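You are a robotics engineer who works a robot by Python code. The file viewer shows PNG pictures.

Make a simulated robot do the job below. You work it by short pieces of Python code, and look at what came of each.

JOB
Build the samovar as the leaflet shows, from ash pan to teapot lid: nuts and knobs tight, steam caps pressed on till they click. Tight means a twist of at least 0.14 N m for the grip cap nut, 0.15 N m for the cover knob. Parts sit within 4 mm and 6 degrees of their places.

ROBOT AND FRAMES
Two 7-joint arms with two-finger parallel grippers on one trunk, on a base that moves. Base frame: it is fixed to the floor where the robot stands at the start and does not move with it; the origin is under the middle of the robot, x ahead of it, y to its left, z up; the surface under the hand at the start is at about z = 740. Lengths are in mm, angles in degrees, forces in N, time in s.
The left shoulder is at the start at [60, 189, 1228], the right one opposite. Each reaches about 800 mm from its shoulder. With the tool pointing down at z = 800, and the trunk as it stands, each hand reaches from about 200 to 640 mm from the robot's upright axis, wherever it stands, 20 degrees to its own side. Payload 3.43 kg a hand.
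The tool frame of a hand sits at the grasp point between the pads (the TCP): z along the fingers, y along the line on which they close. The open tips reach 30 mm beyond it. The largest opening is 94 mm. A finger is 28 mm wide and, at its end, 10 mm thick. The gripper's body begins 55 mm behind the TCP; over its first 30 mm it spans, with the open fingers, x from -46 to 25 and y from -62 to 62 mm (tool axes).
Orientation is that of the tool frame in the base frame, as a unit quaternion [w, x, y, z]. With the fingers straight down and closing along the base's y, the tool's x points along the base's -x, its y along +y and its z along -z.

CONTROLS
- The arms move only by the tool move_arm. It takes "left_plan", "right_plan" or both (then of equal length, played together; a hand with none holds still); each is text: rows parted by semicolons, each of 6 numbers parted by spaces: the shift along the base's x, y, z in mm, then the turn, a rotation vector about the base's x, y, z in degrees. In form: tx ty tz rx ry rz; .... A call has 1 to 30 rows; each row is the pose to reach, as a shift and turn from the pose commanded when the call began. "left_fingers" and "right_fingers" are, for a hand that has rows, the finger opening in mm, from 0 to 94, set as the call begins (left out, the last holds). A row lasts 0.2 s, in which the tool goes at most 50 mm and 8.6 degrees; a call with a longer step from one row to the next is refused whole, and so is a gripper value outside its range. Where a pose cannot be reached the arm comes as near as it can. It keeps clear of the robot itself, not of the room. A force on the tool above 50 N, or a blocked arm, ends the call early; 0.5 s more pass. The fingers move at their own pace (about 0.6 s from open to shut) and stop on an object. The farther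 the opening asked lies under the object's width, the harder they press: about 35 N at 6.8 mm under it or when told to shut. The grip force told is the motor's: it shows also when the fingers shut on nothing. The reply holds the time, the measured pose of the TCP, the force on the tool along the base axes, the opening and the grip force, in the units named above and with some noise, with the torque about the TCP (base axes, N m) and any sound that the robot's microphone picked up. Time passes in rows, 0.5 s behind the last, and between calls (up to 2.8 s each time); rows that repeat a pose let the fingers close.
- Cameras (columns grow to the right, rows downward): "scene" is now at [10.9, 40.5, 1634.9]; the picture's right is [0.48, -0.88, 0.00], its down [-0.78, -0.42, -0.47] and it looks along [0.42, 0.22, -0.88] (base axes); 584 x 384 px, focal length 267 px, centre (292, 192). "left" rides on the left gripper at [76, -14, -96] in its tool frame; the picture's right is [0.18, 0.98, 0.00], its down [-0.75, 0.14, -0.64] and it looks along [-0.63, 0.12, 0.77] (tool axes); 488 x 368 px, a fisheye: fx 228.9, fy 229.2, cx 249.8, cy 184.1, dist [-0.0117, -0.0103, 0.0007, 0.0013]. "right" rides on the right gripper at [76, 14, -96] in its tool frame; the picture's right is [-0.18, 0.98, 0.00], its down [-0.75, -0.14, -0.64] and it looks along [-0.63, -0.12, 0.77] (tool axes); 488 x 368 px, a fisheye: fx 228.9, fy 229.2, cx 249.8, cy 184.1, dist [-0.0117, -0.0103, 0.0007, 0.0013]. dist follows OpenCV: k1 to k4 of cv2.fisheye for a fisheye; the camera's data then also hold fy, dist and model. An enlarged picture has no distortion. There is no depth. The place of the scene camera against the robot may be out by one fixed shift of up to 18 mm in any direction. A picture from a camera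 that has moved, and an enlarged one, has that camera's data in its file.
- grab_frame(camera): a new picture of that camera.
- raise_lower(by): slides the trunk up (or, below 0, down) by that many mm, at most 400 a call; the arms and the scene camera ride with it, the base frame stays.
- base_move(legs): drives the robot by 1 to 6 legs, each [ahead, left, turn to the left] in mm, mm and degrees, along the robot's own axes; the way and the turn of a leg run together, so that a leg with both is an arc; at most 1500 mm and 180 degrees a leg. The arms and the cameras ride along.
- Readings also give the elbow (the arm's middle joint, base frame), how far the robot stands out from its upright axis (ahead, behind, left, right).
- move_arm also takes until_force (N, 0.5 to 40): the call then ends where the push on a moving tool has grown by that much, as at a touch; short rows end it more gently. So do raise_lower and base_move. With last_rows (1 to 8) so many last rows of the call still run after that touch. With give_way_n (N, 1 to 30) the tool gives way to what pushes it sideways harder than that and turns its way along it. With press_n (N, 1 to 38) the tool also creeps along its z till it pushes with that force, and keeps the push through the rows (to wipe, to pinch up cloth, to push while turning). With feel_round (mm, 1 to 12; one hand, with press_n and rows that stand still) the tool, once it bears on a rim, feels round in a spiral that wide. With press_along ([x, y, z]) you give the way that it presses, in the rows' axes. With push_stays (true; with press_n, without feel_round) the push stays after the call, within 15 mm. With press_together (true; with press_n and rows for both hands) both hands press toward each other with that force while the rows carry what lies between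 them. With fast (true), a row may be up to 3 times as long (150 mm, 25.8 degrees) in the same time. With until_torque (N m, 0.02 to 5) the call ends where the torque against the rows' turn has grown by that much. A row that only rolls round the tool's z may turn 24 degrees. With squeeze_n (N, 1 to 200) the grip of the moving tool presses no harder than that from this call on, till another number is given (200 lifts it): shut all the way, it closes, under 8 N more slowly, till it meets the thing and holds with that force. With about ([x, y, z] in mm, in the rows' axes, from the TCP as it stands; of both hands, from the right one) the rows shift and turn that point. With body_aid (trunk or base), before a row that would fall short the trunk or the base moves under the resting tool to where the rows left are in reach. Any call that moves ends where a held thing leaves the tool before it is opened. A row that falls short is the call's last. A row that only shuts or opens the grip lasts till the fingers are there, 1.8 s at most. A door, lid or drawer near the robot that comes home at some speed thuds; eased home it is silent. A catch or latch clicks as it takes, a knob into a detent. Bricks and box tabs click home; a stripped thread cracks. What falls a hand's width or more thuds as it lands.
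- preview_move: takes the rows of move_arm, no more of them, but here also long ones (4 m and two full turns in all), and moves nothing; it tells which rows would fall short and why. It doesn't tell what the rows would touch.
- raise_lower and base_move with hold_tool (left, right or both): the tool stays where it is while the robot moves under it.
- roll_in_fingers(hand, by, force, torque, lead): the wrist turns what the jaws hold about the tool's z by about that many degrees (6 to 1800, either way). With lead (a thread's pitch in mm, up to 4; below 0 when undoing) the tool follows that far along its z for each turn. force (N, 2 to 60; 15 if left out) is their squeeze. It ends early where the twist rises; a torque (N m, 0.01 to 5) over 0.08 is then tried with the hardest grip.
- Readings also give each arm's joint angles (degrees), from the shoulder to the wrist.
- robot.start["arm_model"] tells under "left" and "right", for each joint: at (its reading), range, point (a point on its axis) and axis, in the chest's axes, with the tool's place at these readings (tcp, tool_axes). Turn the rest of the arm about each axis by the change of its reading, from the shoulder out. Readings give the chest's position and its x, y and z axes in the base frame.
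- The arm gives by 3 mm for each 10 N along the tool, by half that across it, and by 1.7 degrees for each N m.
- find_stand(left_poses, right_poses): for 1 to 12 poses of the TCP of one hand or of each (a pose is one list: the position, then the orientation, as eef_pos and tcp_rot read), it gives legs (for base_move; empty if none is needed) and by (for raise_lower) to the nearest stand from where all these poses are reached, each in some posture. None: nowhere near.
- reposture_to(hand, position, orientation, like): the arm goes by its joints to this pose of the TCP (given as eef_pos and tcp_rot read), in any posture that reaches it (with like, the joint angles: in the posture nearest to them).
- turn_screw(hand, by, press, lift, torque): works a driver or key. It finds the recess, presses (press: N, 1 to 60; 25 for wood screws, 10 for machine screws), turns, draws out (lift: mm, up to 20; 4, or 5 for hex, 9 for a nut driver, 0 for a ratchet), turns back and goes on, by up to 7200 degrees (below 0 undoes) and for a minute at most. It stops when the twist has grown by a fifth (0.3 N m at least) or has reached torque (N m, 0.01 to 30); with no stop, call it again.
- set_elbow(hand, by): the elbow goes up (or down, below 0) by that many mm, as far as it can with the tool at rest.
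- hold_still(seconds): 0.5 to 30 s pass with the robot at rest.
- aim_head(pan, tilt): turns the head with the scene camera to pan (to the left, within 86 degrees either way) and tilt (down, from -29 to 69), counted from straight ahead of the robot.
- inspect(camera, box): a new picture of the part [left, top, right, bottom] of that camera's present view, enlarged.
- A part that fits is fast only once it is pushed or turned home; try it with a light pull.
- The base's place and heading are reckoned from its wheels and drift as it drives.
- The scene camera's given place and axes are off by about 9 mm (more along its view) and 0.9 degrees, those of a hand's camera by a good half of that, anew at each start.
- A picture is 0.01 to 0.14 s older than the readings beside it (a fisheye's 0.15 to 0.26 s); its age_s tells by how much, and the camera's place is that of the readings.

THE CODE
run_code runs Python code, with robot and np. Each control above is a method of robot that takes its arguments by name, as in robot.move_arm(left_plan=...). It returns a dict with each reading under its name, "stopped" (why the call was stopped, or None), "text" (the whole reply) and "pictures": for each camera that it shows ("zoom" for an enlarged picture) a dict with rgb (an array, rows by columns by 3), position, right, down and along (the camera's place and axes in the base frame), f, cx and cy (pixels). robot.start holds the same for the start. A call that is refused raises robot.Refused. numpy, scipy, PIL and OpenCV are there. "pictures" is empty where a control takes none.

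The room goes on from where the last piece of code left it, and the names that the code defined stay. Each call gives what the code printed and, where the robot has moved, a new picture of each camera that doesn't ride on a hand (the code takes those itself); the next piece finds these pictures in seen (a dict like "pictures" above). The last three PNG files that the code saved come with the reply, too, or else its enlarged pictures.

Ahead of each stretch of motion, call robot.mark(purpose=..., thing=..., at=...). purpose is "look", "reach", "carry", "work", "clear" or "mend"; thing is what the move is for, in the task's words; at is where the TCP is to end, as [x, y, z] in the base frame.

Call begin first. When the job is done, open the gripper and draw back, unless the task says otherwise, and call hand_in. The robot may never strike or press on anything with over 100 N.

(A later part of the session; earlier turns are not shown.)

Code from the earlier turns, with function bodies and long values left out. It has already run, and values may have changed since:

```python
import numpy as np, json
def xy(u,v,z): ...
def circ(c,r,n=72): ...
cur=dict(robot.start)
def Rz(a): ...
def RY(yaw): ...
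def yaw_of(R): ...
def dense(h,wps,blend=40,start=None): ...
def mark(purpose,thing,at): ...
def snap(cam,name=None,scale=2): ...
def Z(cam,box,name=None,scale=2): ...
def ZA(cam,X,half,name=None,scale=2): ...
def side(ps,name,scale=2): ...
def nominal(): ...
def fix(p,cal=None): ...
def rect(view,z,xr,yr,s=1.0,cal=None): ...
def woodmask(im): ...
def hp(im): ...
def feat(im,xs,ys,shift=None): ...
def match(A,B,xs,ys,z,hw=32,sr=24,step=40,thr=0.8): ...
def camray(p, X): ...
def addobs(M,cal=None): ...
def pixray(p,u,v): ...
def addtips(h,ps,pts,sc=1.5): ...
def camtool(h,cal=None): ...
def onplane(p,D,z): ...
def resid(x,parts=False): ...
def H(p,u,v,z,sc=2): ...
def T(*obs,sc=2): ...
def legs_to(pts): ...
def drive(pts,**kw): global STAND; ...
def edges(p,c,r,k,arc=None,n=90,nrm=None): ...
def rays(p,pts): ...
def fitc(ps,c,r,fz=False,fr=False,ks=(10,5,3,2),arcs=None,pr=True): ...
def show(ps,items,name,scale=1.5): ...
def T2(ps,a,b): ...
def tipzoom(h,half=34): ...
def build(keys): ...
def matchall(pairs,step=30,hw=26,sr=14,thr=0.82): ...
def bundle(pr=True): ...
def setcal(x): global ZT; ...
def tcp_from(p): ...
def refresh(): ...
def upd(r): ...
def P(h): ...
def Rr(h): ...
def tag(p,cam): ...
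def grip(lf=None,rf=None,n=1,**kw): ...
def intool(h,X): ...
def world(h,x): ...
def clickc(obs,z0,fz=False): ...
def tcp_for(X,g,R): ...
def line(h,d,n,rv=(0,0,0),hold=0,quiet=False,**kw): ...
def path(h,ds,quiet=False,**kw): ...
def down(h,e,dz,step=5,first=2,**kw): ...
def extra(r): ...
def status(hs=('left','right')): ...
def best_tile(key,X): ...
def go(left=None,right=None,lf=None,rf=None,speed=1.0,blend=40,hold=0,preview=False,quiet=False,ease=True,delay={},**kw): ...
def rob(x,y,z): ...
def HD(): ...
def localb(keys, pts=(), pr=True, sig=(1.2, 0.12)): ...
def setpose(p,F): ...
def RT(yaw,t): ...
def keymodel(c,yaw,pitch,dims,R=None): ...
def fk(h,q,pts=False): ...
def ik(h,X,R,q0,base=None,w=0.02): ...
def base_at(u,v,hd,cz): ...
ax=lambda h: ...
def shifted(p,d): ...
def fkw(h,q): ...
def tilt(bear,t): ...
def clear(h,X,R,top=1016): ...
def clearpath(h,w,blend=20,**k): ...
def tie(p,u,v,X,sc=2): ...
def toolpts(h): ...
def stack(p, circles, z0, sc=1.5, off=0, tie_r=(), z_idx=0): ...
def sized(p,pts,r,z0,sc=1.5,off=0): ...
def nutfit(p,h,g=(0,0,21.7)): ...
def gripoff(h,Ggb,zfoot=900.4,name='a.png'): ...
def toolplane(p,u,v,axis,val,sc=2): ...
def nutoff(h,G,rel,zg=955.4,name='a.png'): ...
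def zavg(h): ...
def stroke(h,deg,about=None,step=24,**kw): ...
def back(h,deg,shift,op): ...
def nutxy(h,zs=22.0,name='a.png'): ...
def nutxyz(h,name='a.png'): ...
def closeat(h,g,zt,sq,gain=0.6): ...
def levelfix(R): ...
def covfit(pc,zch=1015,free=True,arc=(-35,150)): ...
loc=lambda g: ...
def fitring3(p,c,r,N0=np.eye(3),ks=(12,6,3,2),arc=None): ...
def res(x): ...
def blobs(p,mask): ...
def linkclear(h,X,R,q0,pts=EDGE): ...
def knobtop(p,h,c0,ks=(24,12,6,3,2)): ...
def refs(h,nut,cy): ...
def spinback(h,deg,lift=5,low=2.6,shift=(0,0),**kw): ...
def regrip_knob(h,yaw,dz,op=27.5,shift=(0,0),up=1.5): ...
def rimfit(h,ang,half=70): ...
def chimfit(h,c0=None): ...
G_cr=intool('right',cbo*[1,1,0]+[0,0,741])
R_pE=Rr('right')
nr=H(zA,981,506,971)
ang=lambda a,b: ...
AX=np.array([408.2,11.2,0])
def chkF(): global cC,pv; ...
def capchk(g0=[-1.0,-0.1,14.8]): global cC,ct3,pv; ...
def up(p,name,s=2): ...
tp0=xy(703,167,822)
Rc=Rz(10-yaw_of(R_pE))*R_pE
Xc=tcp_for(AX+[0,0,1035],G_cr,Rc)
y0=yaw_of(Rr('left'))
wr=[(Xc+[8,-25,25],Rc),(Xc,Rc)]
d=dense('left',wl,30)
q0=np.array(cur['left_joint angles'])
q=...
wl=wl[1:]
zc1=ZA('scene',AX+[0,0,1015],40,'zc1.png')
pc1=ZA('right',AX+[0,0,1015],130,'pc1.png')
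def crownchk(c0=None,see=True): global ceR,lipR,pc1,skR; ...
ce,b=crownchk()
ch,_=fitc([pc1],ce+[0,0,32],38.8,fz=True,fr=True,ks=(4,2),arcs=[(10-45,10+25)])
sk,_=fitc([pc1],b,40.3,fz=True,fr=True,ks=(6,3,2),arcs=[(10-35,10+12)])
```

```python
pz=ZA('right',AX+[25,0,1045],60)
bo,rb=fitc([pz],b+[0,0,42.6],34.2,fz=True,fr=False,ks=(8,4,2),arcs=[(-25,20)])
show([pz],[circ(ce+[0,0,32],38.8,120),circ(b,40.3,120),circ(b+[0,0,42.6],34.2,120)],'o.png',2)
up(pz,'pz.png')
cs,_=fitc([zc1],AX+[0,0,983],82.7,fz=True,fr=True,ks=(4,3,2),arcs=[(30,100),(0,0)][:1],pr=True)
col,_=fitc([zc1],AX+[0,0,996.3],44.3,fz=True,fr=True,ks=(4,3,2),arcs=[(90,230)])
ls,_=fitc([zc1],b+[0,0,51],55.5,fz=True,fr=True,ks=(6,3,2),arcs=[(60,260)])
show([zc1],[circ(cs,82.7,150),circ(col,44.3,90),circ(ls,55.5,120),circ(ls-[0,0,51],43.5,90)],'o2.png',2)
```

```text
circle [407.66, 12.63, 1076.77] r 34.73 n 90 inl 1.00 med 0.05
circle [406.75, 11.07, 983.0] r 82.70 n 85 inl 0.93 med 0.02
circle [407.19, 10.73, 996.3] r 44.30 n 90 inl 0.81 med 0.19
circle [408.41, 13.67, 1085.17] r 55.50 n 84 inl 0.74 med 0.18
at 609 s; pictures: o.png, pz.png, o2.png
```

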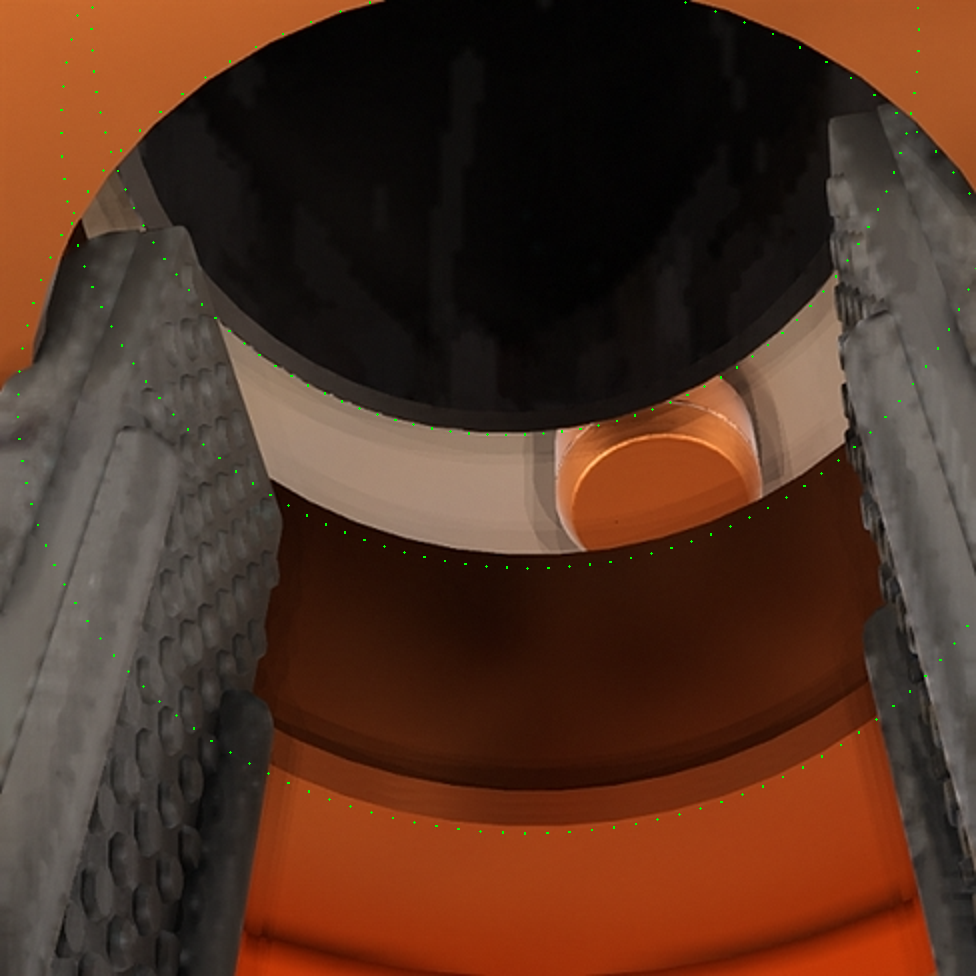

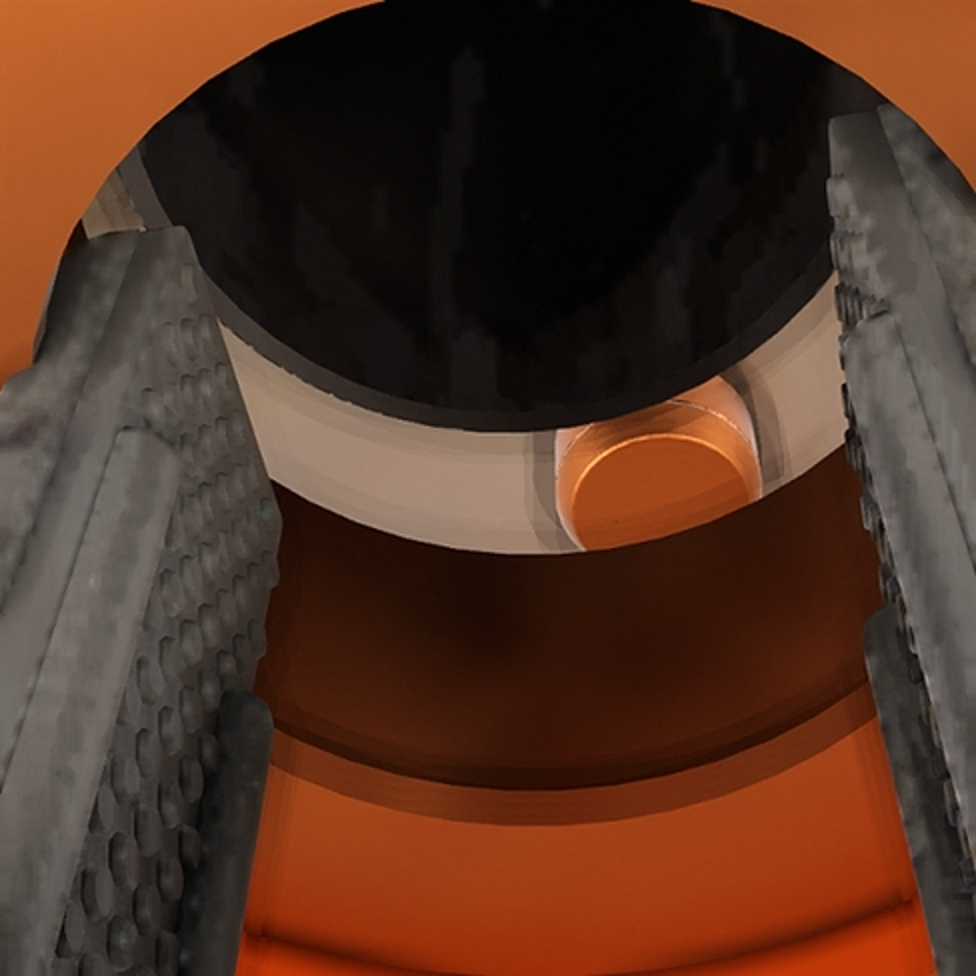

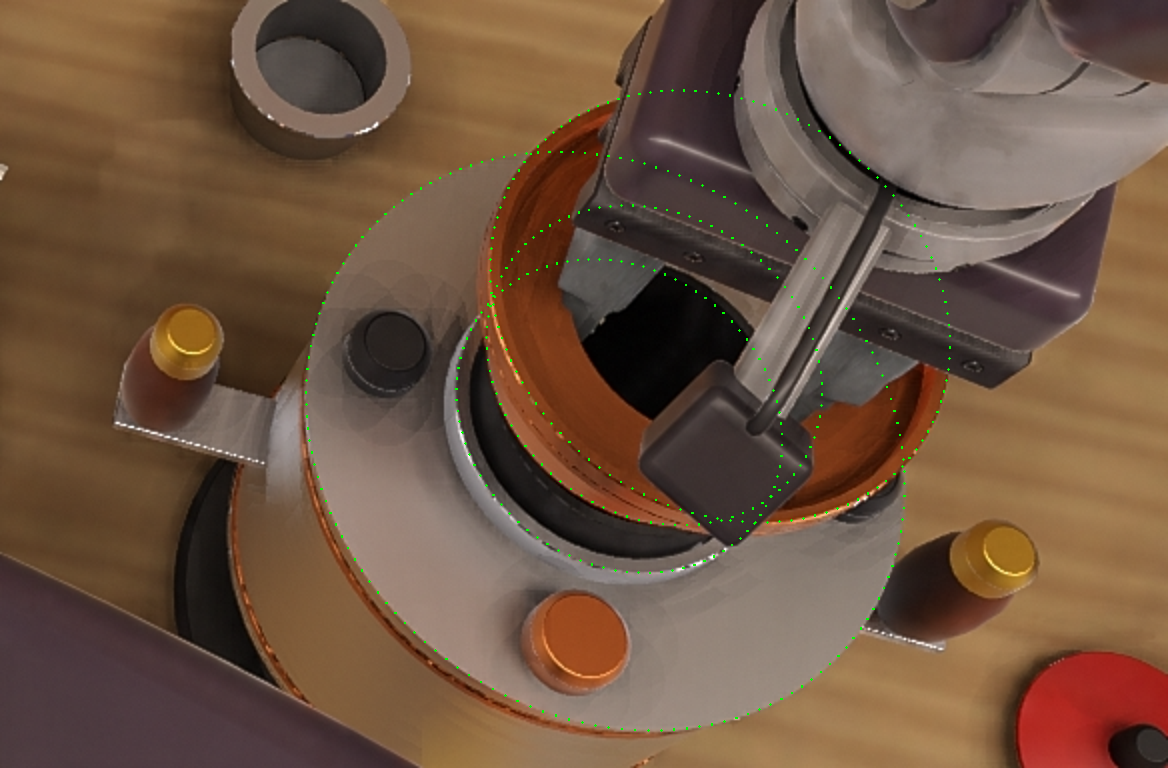

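```python
G_cr=intool('right',np.array([407.9,12.5,1034.2])); print(G_cr)
mark('carry','crown',tcp_for(AX+[0,0,996.3],G_cr,Rr('right')))
down('right',[-0.9,-2.9],15,step=5,first=2)
ce,b=crownchk(ce,see=False)
pz=ZA('right',AX+[25,0,1030],60)
show([pz],[circ(ce+[0,0,32],38.8,120),circ(b,40.3,120),circ(b+[0,0,42.6],34.2,120)],'o.png',2)
```

```text
[ 0.7  0.5 53.5]
right [ 407.4   10.2 1073.6] eef [ 405.8   10.4 1074.2] uv [ 381.6 -143.1 1073.6] yaw 9.9 z [0.002, -0.008, -1.0] F [0.4, 0.7, -1.7] T [0.0, 0.0, -0.03] open 45.1 g 0.0 j [-25, 9, 42, 113, -1, 16, 22] elz 1531.3
t 610.1 base [85.1, 50.1, 6.1] chest z 1298.5
circle [407.18, 9.87, 983.21] r 82.70 n 90 inl 1.00 med 0.00
circle [406.57, 10.06, 1071.15] r 55.14 n 82 inl 0.98 med 0.06
circle [407.77, 10.26, 1062.75] r 34.20 n 90 inl 1.00 med 0.00
crown bottom [ 406.7   10.2 1020.2] e rim-crown [  0.5  -0.3 -37. ] lip-b [-0.1 -0.1 51. ] bore-b [ 1.1  0.1 42.6]
at 611 s; pictures: scene, o.png
```

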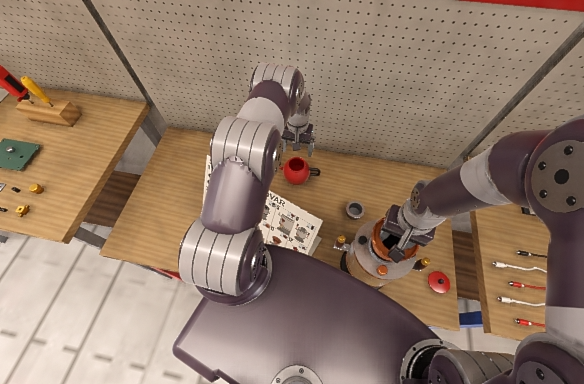

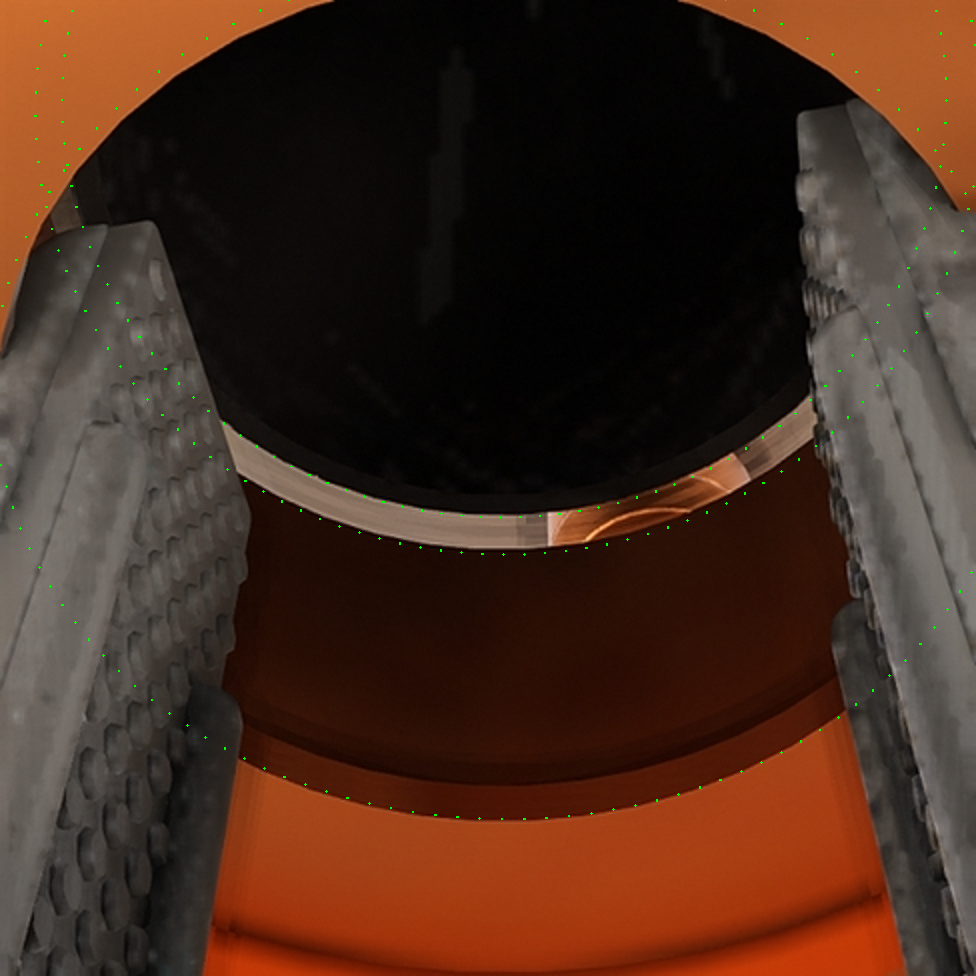

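```python
r=down('right',[0.6,-0.3],28,step=2.5,first=1,until_force=4,give_way_n=2.5)
ce,b=crownchk(ce,see=True)
zc2=ZA('scene',AX+[0,0,1015],40,'zc2.png')
```

```text
>> stopped in row 12 (right hand): the force on the tool changed by as much as was asked; the commanded pose now lies on the row's line, as far along as the tool got
right [ 407.5    9.3 1050.1] eef [ 406.    12.2 1050.5] uv [ 381.3 -144.  1050.1] yaw 9.9 z [0.001, -0.007, -1.0] F [-0.2, -0.9, -1.5] T [0.04, -0.01, -0.02] open 45.1 g 0.0 j [-25, 12, 44, 111, -1, 13, 22] elz 1513.4
t 615.3 base [85.1, 50.1, 6.1] chest z 1298.5
circle [406.7, 9.03, 982.23] r 82.70 n 72 inl 1.00 med 0.01
circle [406.78, 9.19, 1047.65] r 55.16 n 80 inl 1.00 med 0.06
circle [407.93, 9.35, 1039.25] r 34.20 n 90 inl 1.00 med 0.07
crown bottom [406.8   9.3 996.6] e rim-crown [ -0.1  -0.3 -14.4] lip-b [-0.  -0.1 51. ] bore-b [ 1.1  0.1 42.6]
at 616 s; pictures: scene, o.png, zc2.png
```

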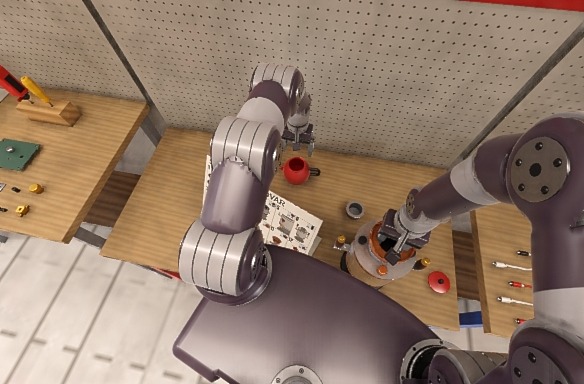

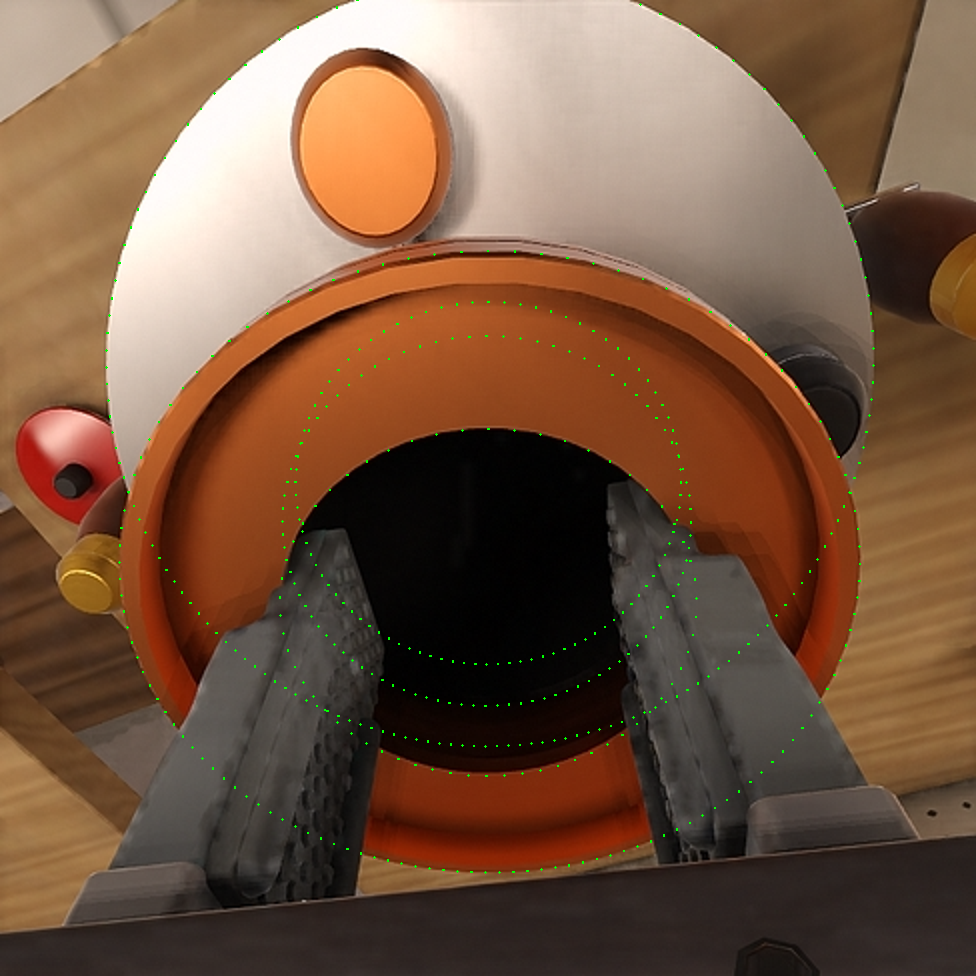

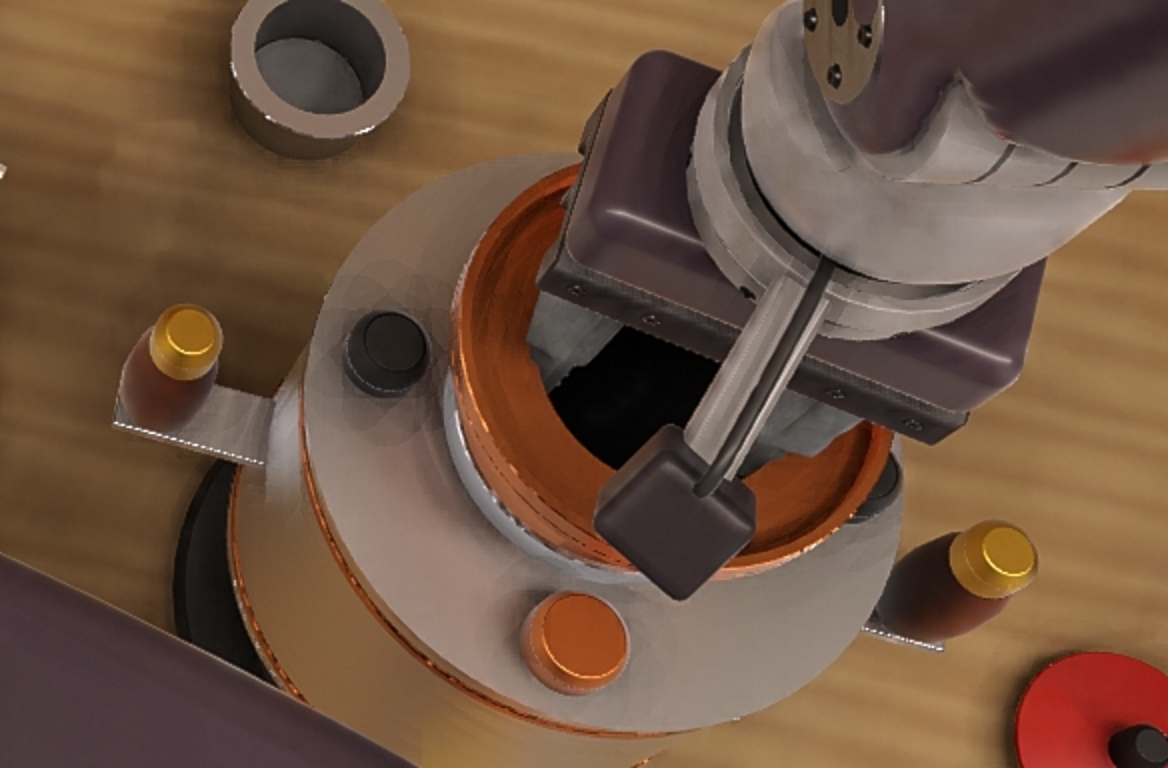

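```python
pT2=ZA('left',tp0-[0,0,25],95,'pT2.png')
sT2=ZA('scene',tp0-[0,0,35],22,'sT2.png')
st0=xy(589,-77,781)
sS2=ZA('scene',st0-[0,0,20],14,'sS2.png')
```

```text
at 619 s; pictures: pT2.png, sT2.png, sS2.png
```

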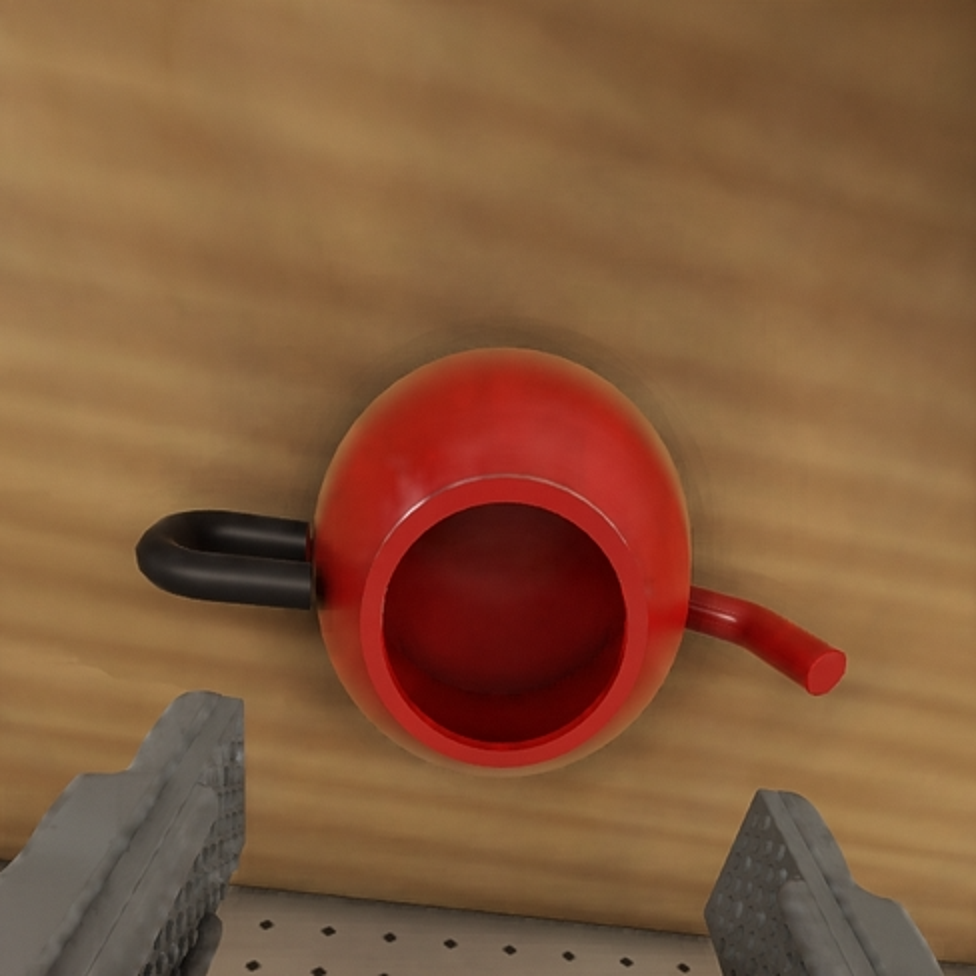

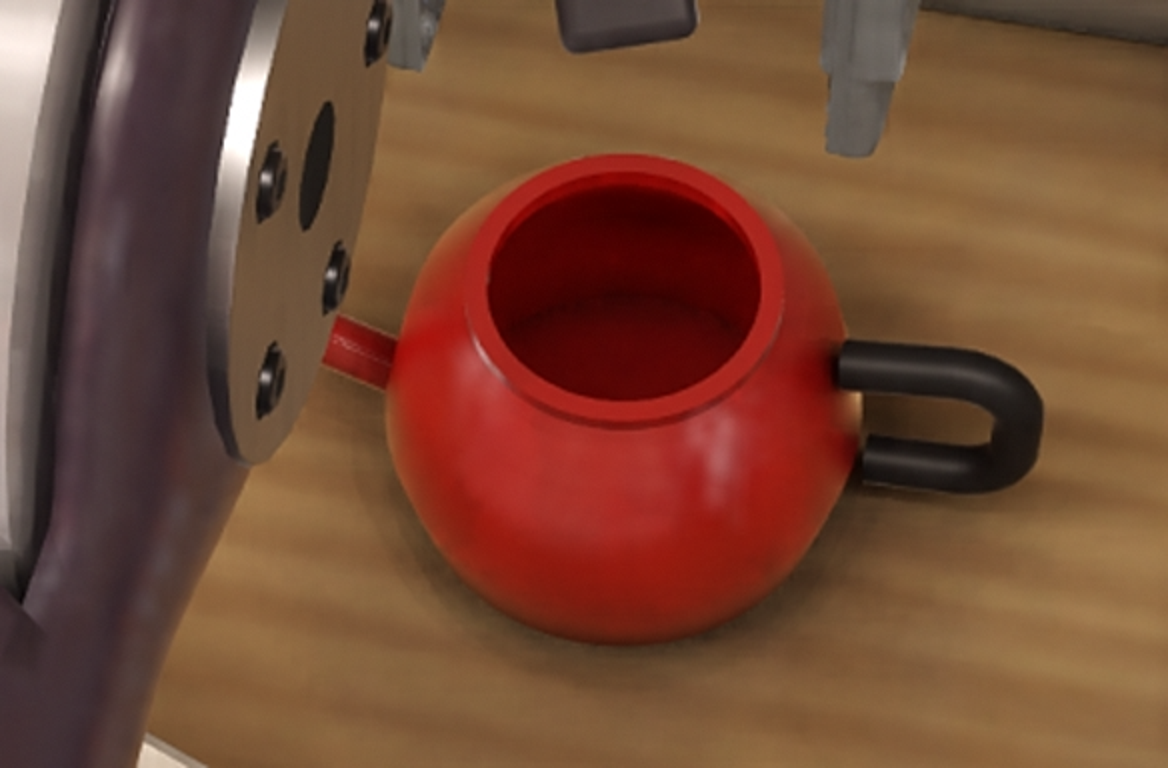

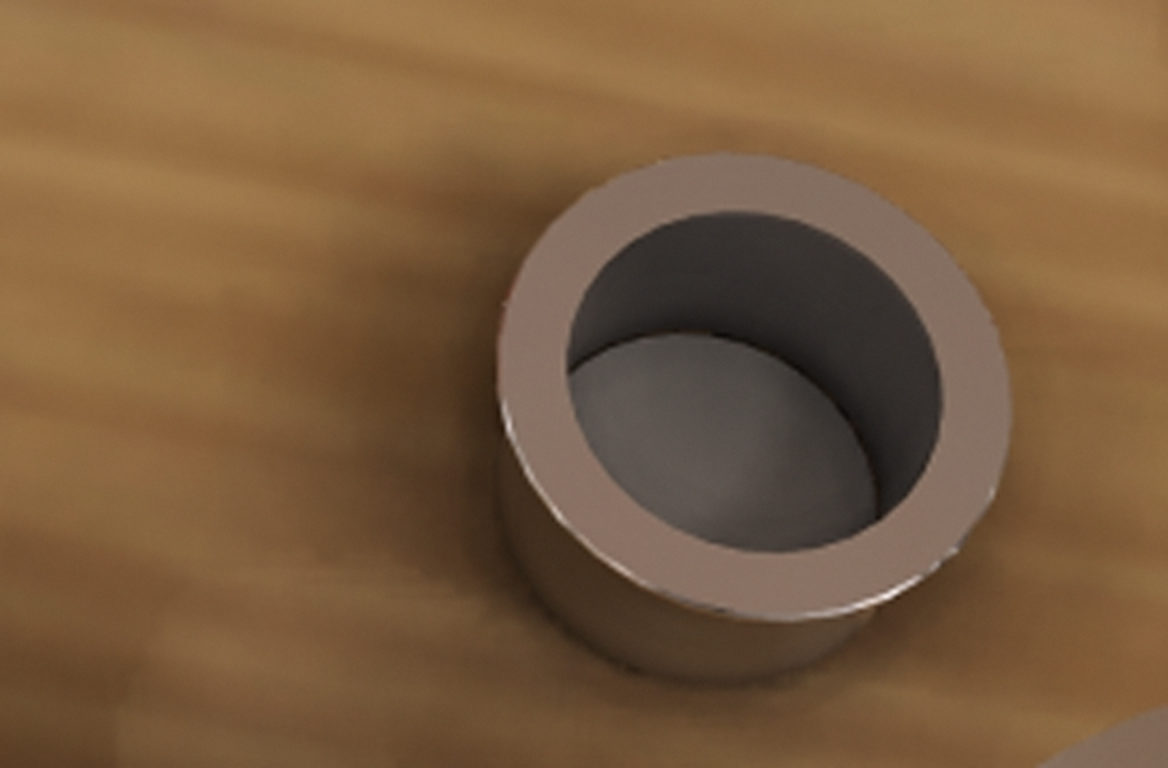

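```python
ti,rti=fitc([pT2],H(pT2,505,622,822),30.5,fz=True,ks=(8,4,2),arcs=[(200-100,200+100)])
tis,rtis=fitc([sT2],H(sT2,625,288,822),30.5,fz=True,ks=(8,4,2),arcs=[(215-100,215+100)])
ti2,rti2=fitc([pT2,sT2],ti,rti,ks=(6,3,2),arcs=[(100,300),(115,315)])
to,rto=fitc([pT2,sT2],ti2,36,ks=(4,2),fz=True,arcs=[(100,300),(-30,100)])
print('handle far end',T((pT2,137,552),(sT2,1043,418)))
print('handle top root',T((pT2,312,585),(sT2,840,365)))
print('handle low root',T((pT2,309,541),(sT2,865,459)))
show([pT2],[circ(ti2,rti2,60),circ(to,rto,60)],'o.png',2)
# strainer
si,rsi=fitc([sS2],H(sS2,755,381,781),24,fz=True,ks=(10,5,2))
so,rso=fitc([sS2],si,33,fz=True,ks=(10,5,2))
show([sS2],[circ(si,rsi,60),circ(so,rso,60)],'o2.png',2)
pS2=ZA('left',st0-[0,0,20],22,'pS2.png')
```

```text
circle [580.91, 418.38, 822.0] r 29.65 n 55 inl 0.75 med 0.21
circle [585.31, 419.73, 822.0] r 30.58 n 90 inl 1.00 med 0.01
circle [580.91, 416.76, 829.95] r 30.31 n 149 inl 0.87 med 0.11
circle [580.6, 416.59, 829.95] r 35.75 n 132 inl 0.88 med 0.09
handle far end (array([625.6, 331.4, 792.7]), [0.5, 0.5])
handle top root (array([606.5, 374.6, 801.4]), [0.2, 0.2])
handle low root (array([609.6, 367.9, 762.5]), [0.0, 0.0])
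circle [566.4, 140.81, 781.0] r 25.30 n 90 inl 1.00 med 0.01
circle [565.94, 140.67, 781.0] r 34.76 n 89 inl 1.00 med 0.07
at 621 s; pictures: o.png, o2.png, pS2.png
```

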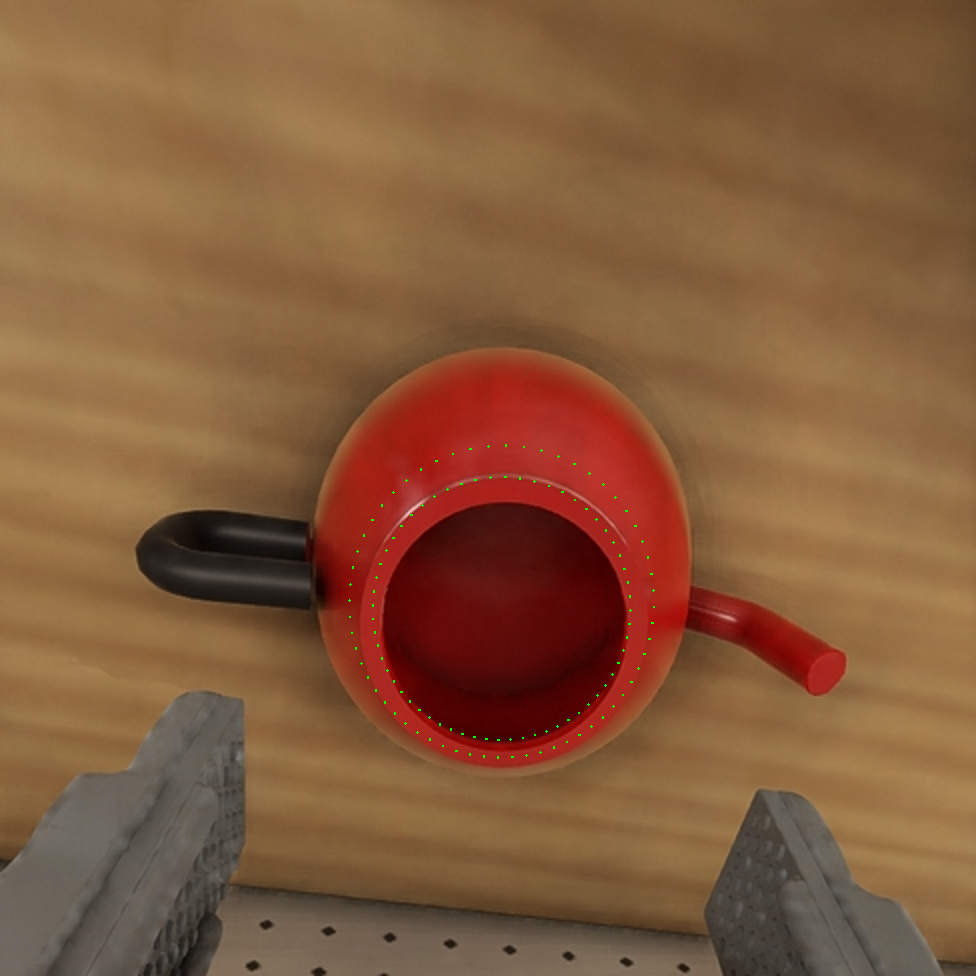

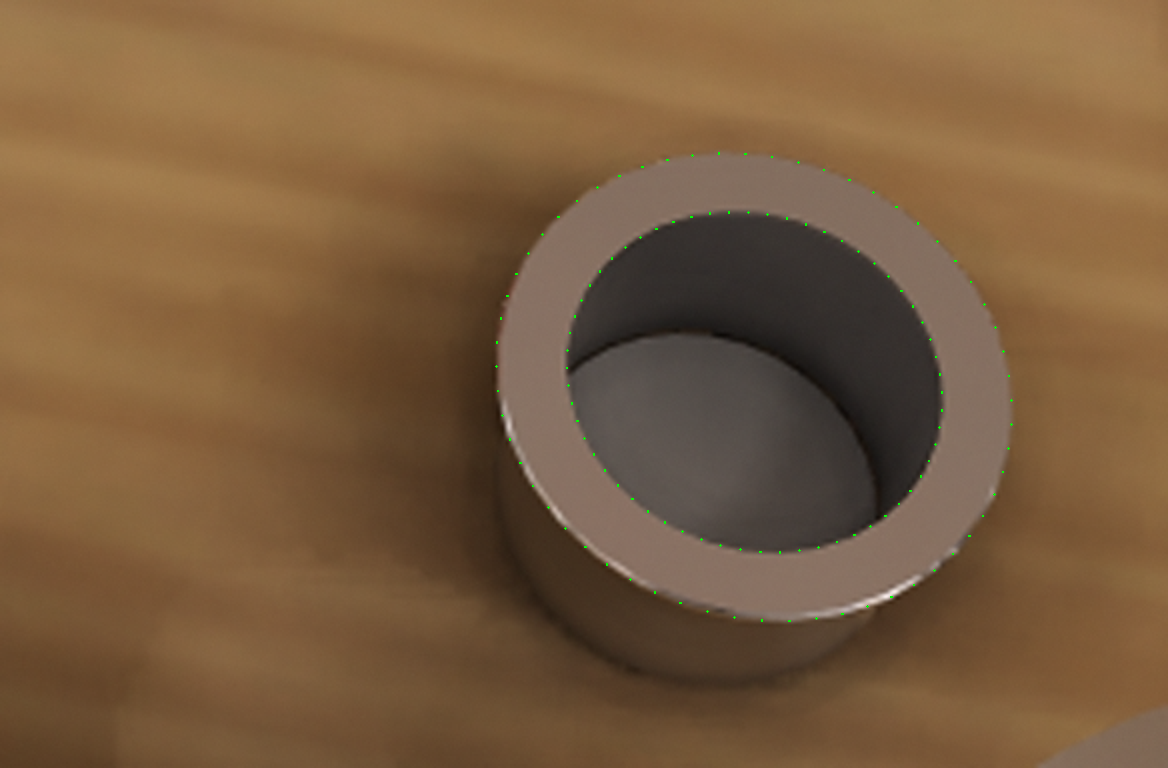

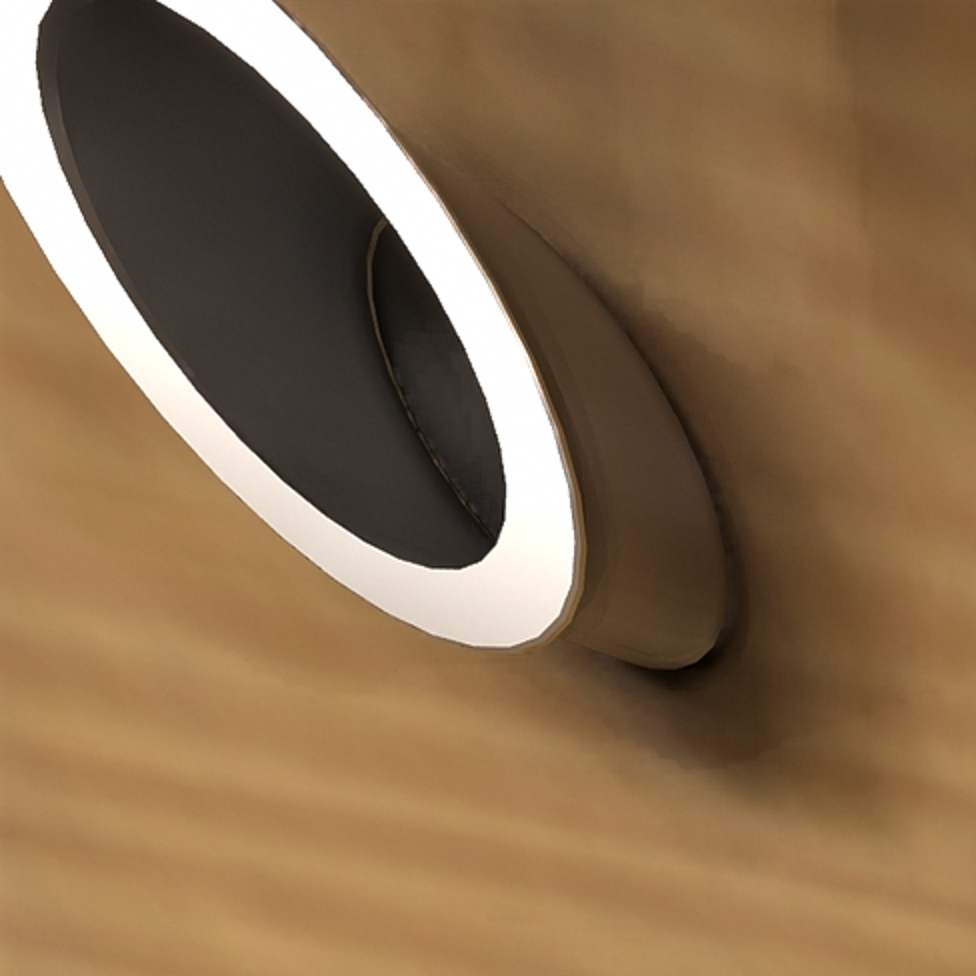

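```python
c_,r_=clickc([(pT2,[(505,502),(440,520),(398,565),(384,620),(627,620),(612,565),(570,520),(505,750)],2)],822,fz=True)
ti,rti=fitc([pT2],c_,r_,fz=True,ks=(3,2),arcs=[(90,310)])
ti2,rti2=fitc([pT2,sT2],ti,rti,ks=(3,2),arcs=[(90,310),(115,315)]) if np.linalg.norm(ti-tis)<1.5 else (None,None)
for z in (816,819,822,825):
    a=fix(pT2)['position']; b_=fix(sT2)['position']
    A=a+(ti-a)*(z-a[2])/(ti[2]-a[2]); B=b_+(tis-b_)*(z-b_[2])/(tis[2]-b_[2])
    print(z,A.round(1),B.round(1),round(rti*(z-a[2])/(ti[2]-a[2]),2),round(rtis*(z-b_[2])/(tis[2]-b_[2]),2))
pS2=ZA('left',np.r_[si[:2],765],34,'pS2.png')
show([pT2],[circ(ti,rti,60),circ(ti,rti+5.5,60)],'o.png',2)
```

```text
click [586.07, 421.02, 822.0, 30.44] 0.39
circle [586.2, 420.96, 822.0] r 30.47 n 90 inl 0.98 med 0.10
816 [588.  422.2 816. ] [588.6 422.  816. ] 31.37 30.79
819 [587.1 421.6 819. ] [587.  420.8 819. ] 30.92 30.69
822 [586.2 421.  822. ] [585.3 419.7 822. ] 30.47 30.58
825 [585.3 420.3 825. ] [583.6 418.6 825. ] 30.03 30.48
at 623 s; pictures: pS2.png, o.png
```

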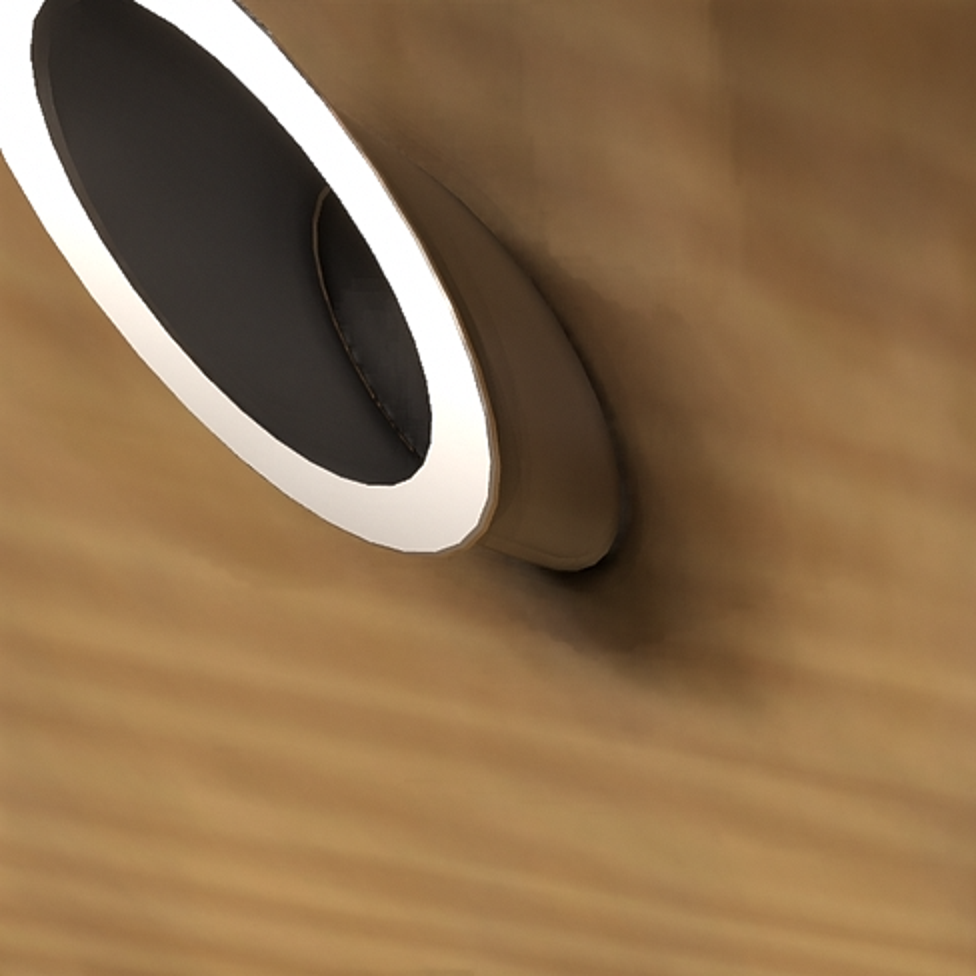

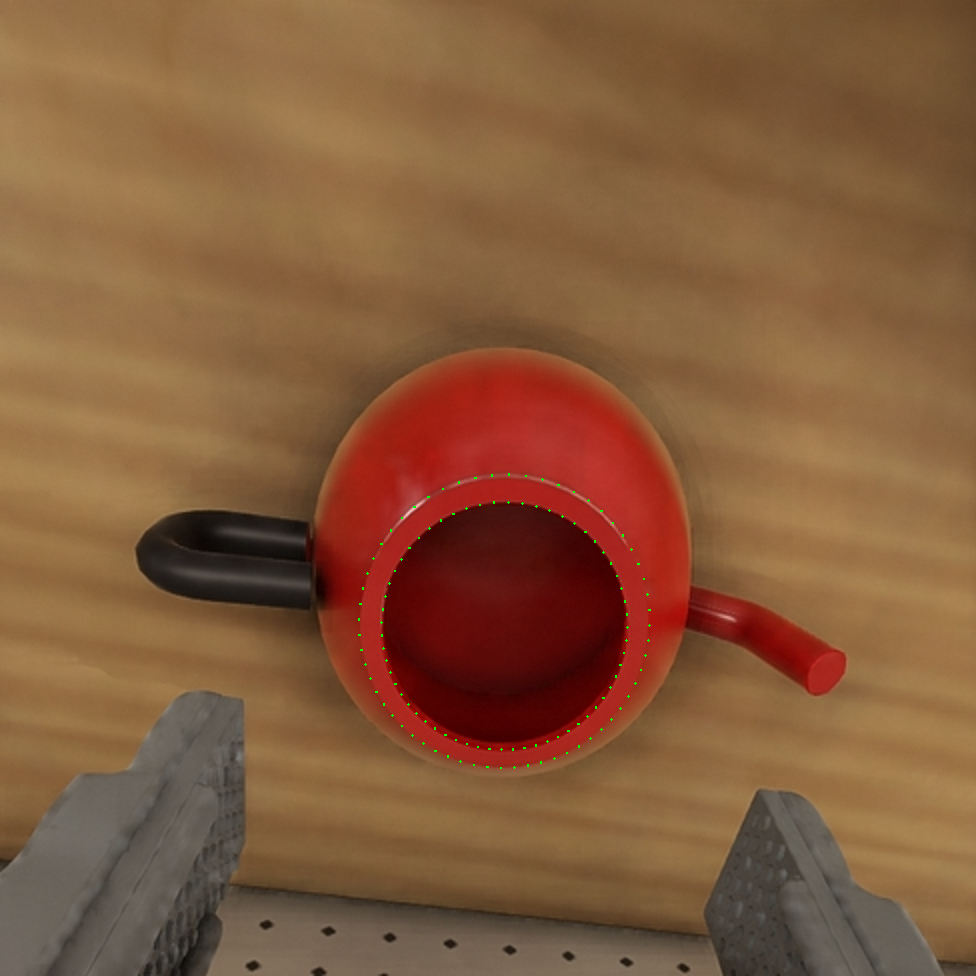

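```python
TP=np.array([586.7,421.3,820.5]); SP=113.2
ld0=xy(375,-405,750)
sL2=ZA('scene',ld0,14,'sL2.png')
rL2=ZA('right',ld0,31,'rL2.png')
```

```text
at 626 s; pictures: sL2.png, rL2.png
```

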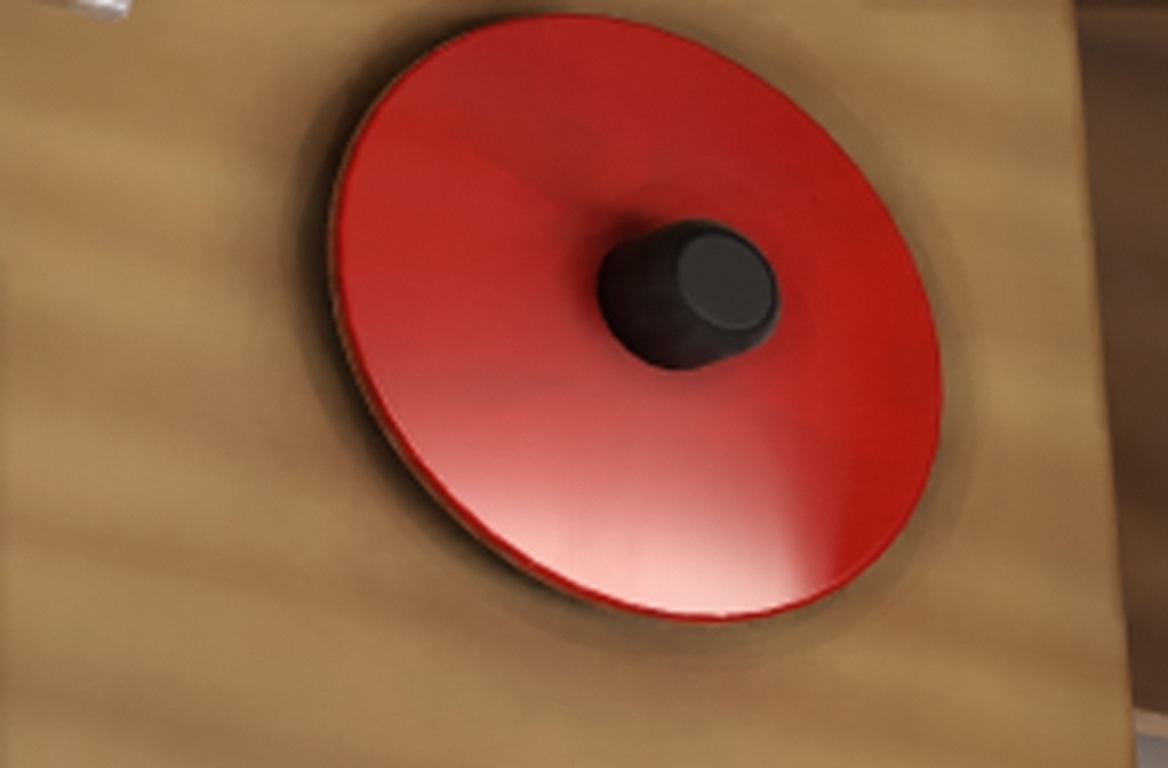

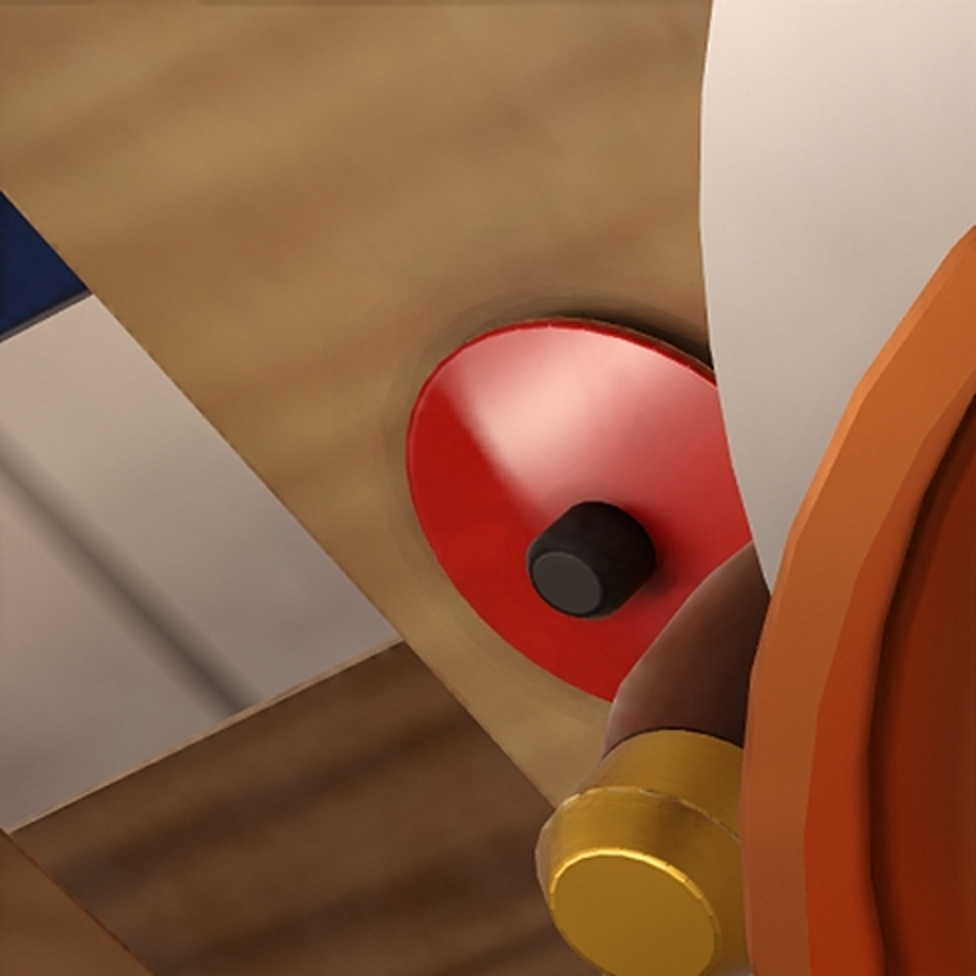

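```python
kt_,e_=T((sL2,727,281),(rL2,566,582)); print(kt_,e_)
xs1=stack(sL2,[[(570,15),(440,50),(350,170),(341,290),(420,468),(560,580),(715,617),(850,575),(941,400),(905,245),(790,100)],[(600,300),(615,340),(650,364),(680,369),(602,265),(625,240)],[(705,235),(679,270),(700,316),(738,330),(772,305),(765,262)]],kt_[2],sc=2,z_idx=2)
LK=np.r_[kt_[:2],kt_[2]]
Xl=LK+[0,0,24+45]
wr=[(P('right')+[0,0,45],10),(np.array([470,-170,1100.]),5),(np.array([Xl[0],Xl[1],1000]),0),(Xl,0)]
q=np.array(cur['right_joint angles'])
for X,y in wr+[(LK+[0,0,20],0)]:
    q,e=ik('right',X,RY(y),q); print(np.round(q),round(e,1), np.round(np.hypot(*(X+RY(y).apply(toolpts('right'))-AX)[:,:2].T).min()), np.round(np.hypot(*(X+RY(y).apply(toolpts('right'))-nr)[:,:2].T).min()))
wl=[(TP+[0,0,43],SP-90)]
go(left=wl,right=wr,blend=30,delay={'right':3},preview=True)
```

```text
[ 496.8 -215.4  780.4] [0.5, 0.5]
stack [497.23, -215.31, 758.35, 35.31, 764.7, 7.73, 780.43, 5.54] err 0.34
[-24.   6.  40. 114.  -0.  20.  21.] 0.0 13.0 49.0
[ 13.  10.  37. 109.  -0.  24. -12.] 0.0 123.0 13.0
[ 20.  30.  41.  95.  -0.  15. -13.] 0.0 174.0 60.0
[ 20.  58.  42.  75.  -1.   5. -13.] 0.0 174.0 60.0
[ 20.  69.  40.  67.  -1.   4. -13.] 0.0 174.0 60.0
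15 every row is in reach
at 628 s; pictures: scene
```

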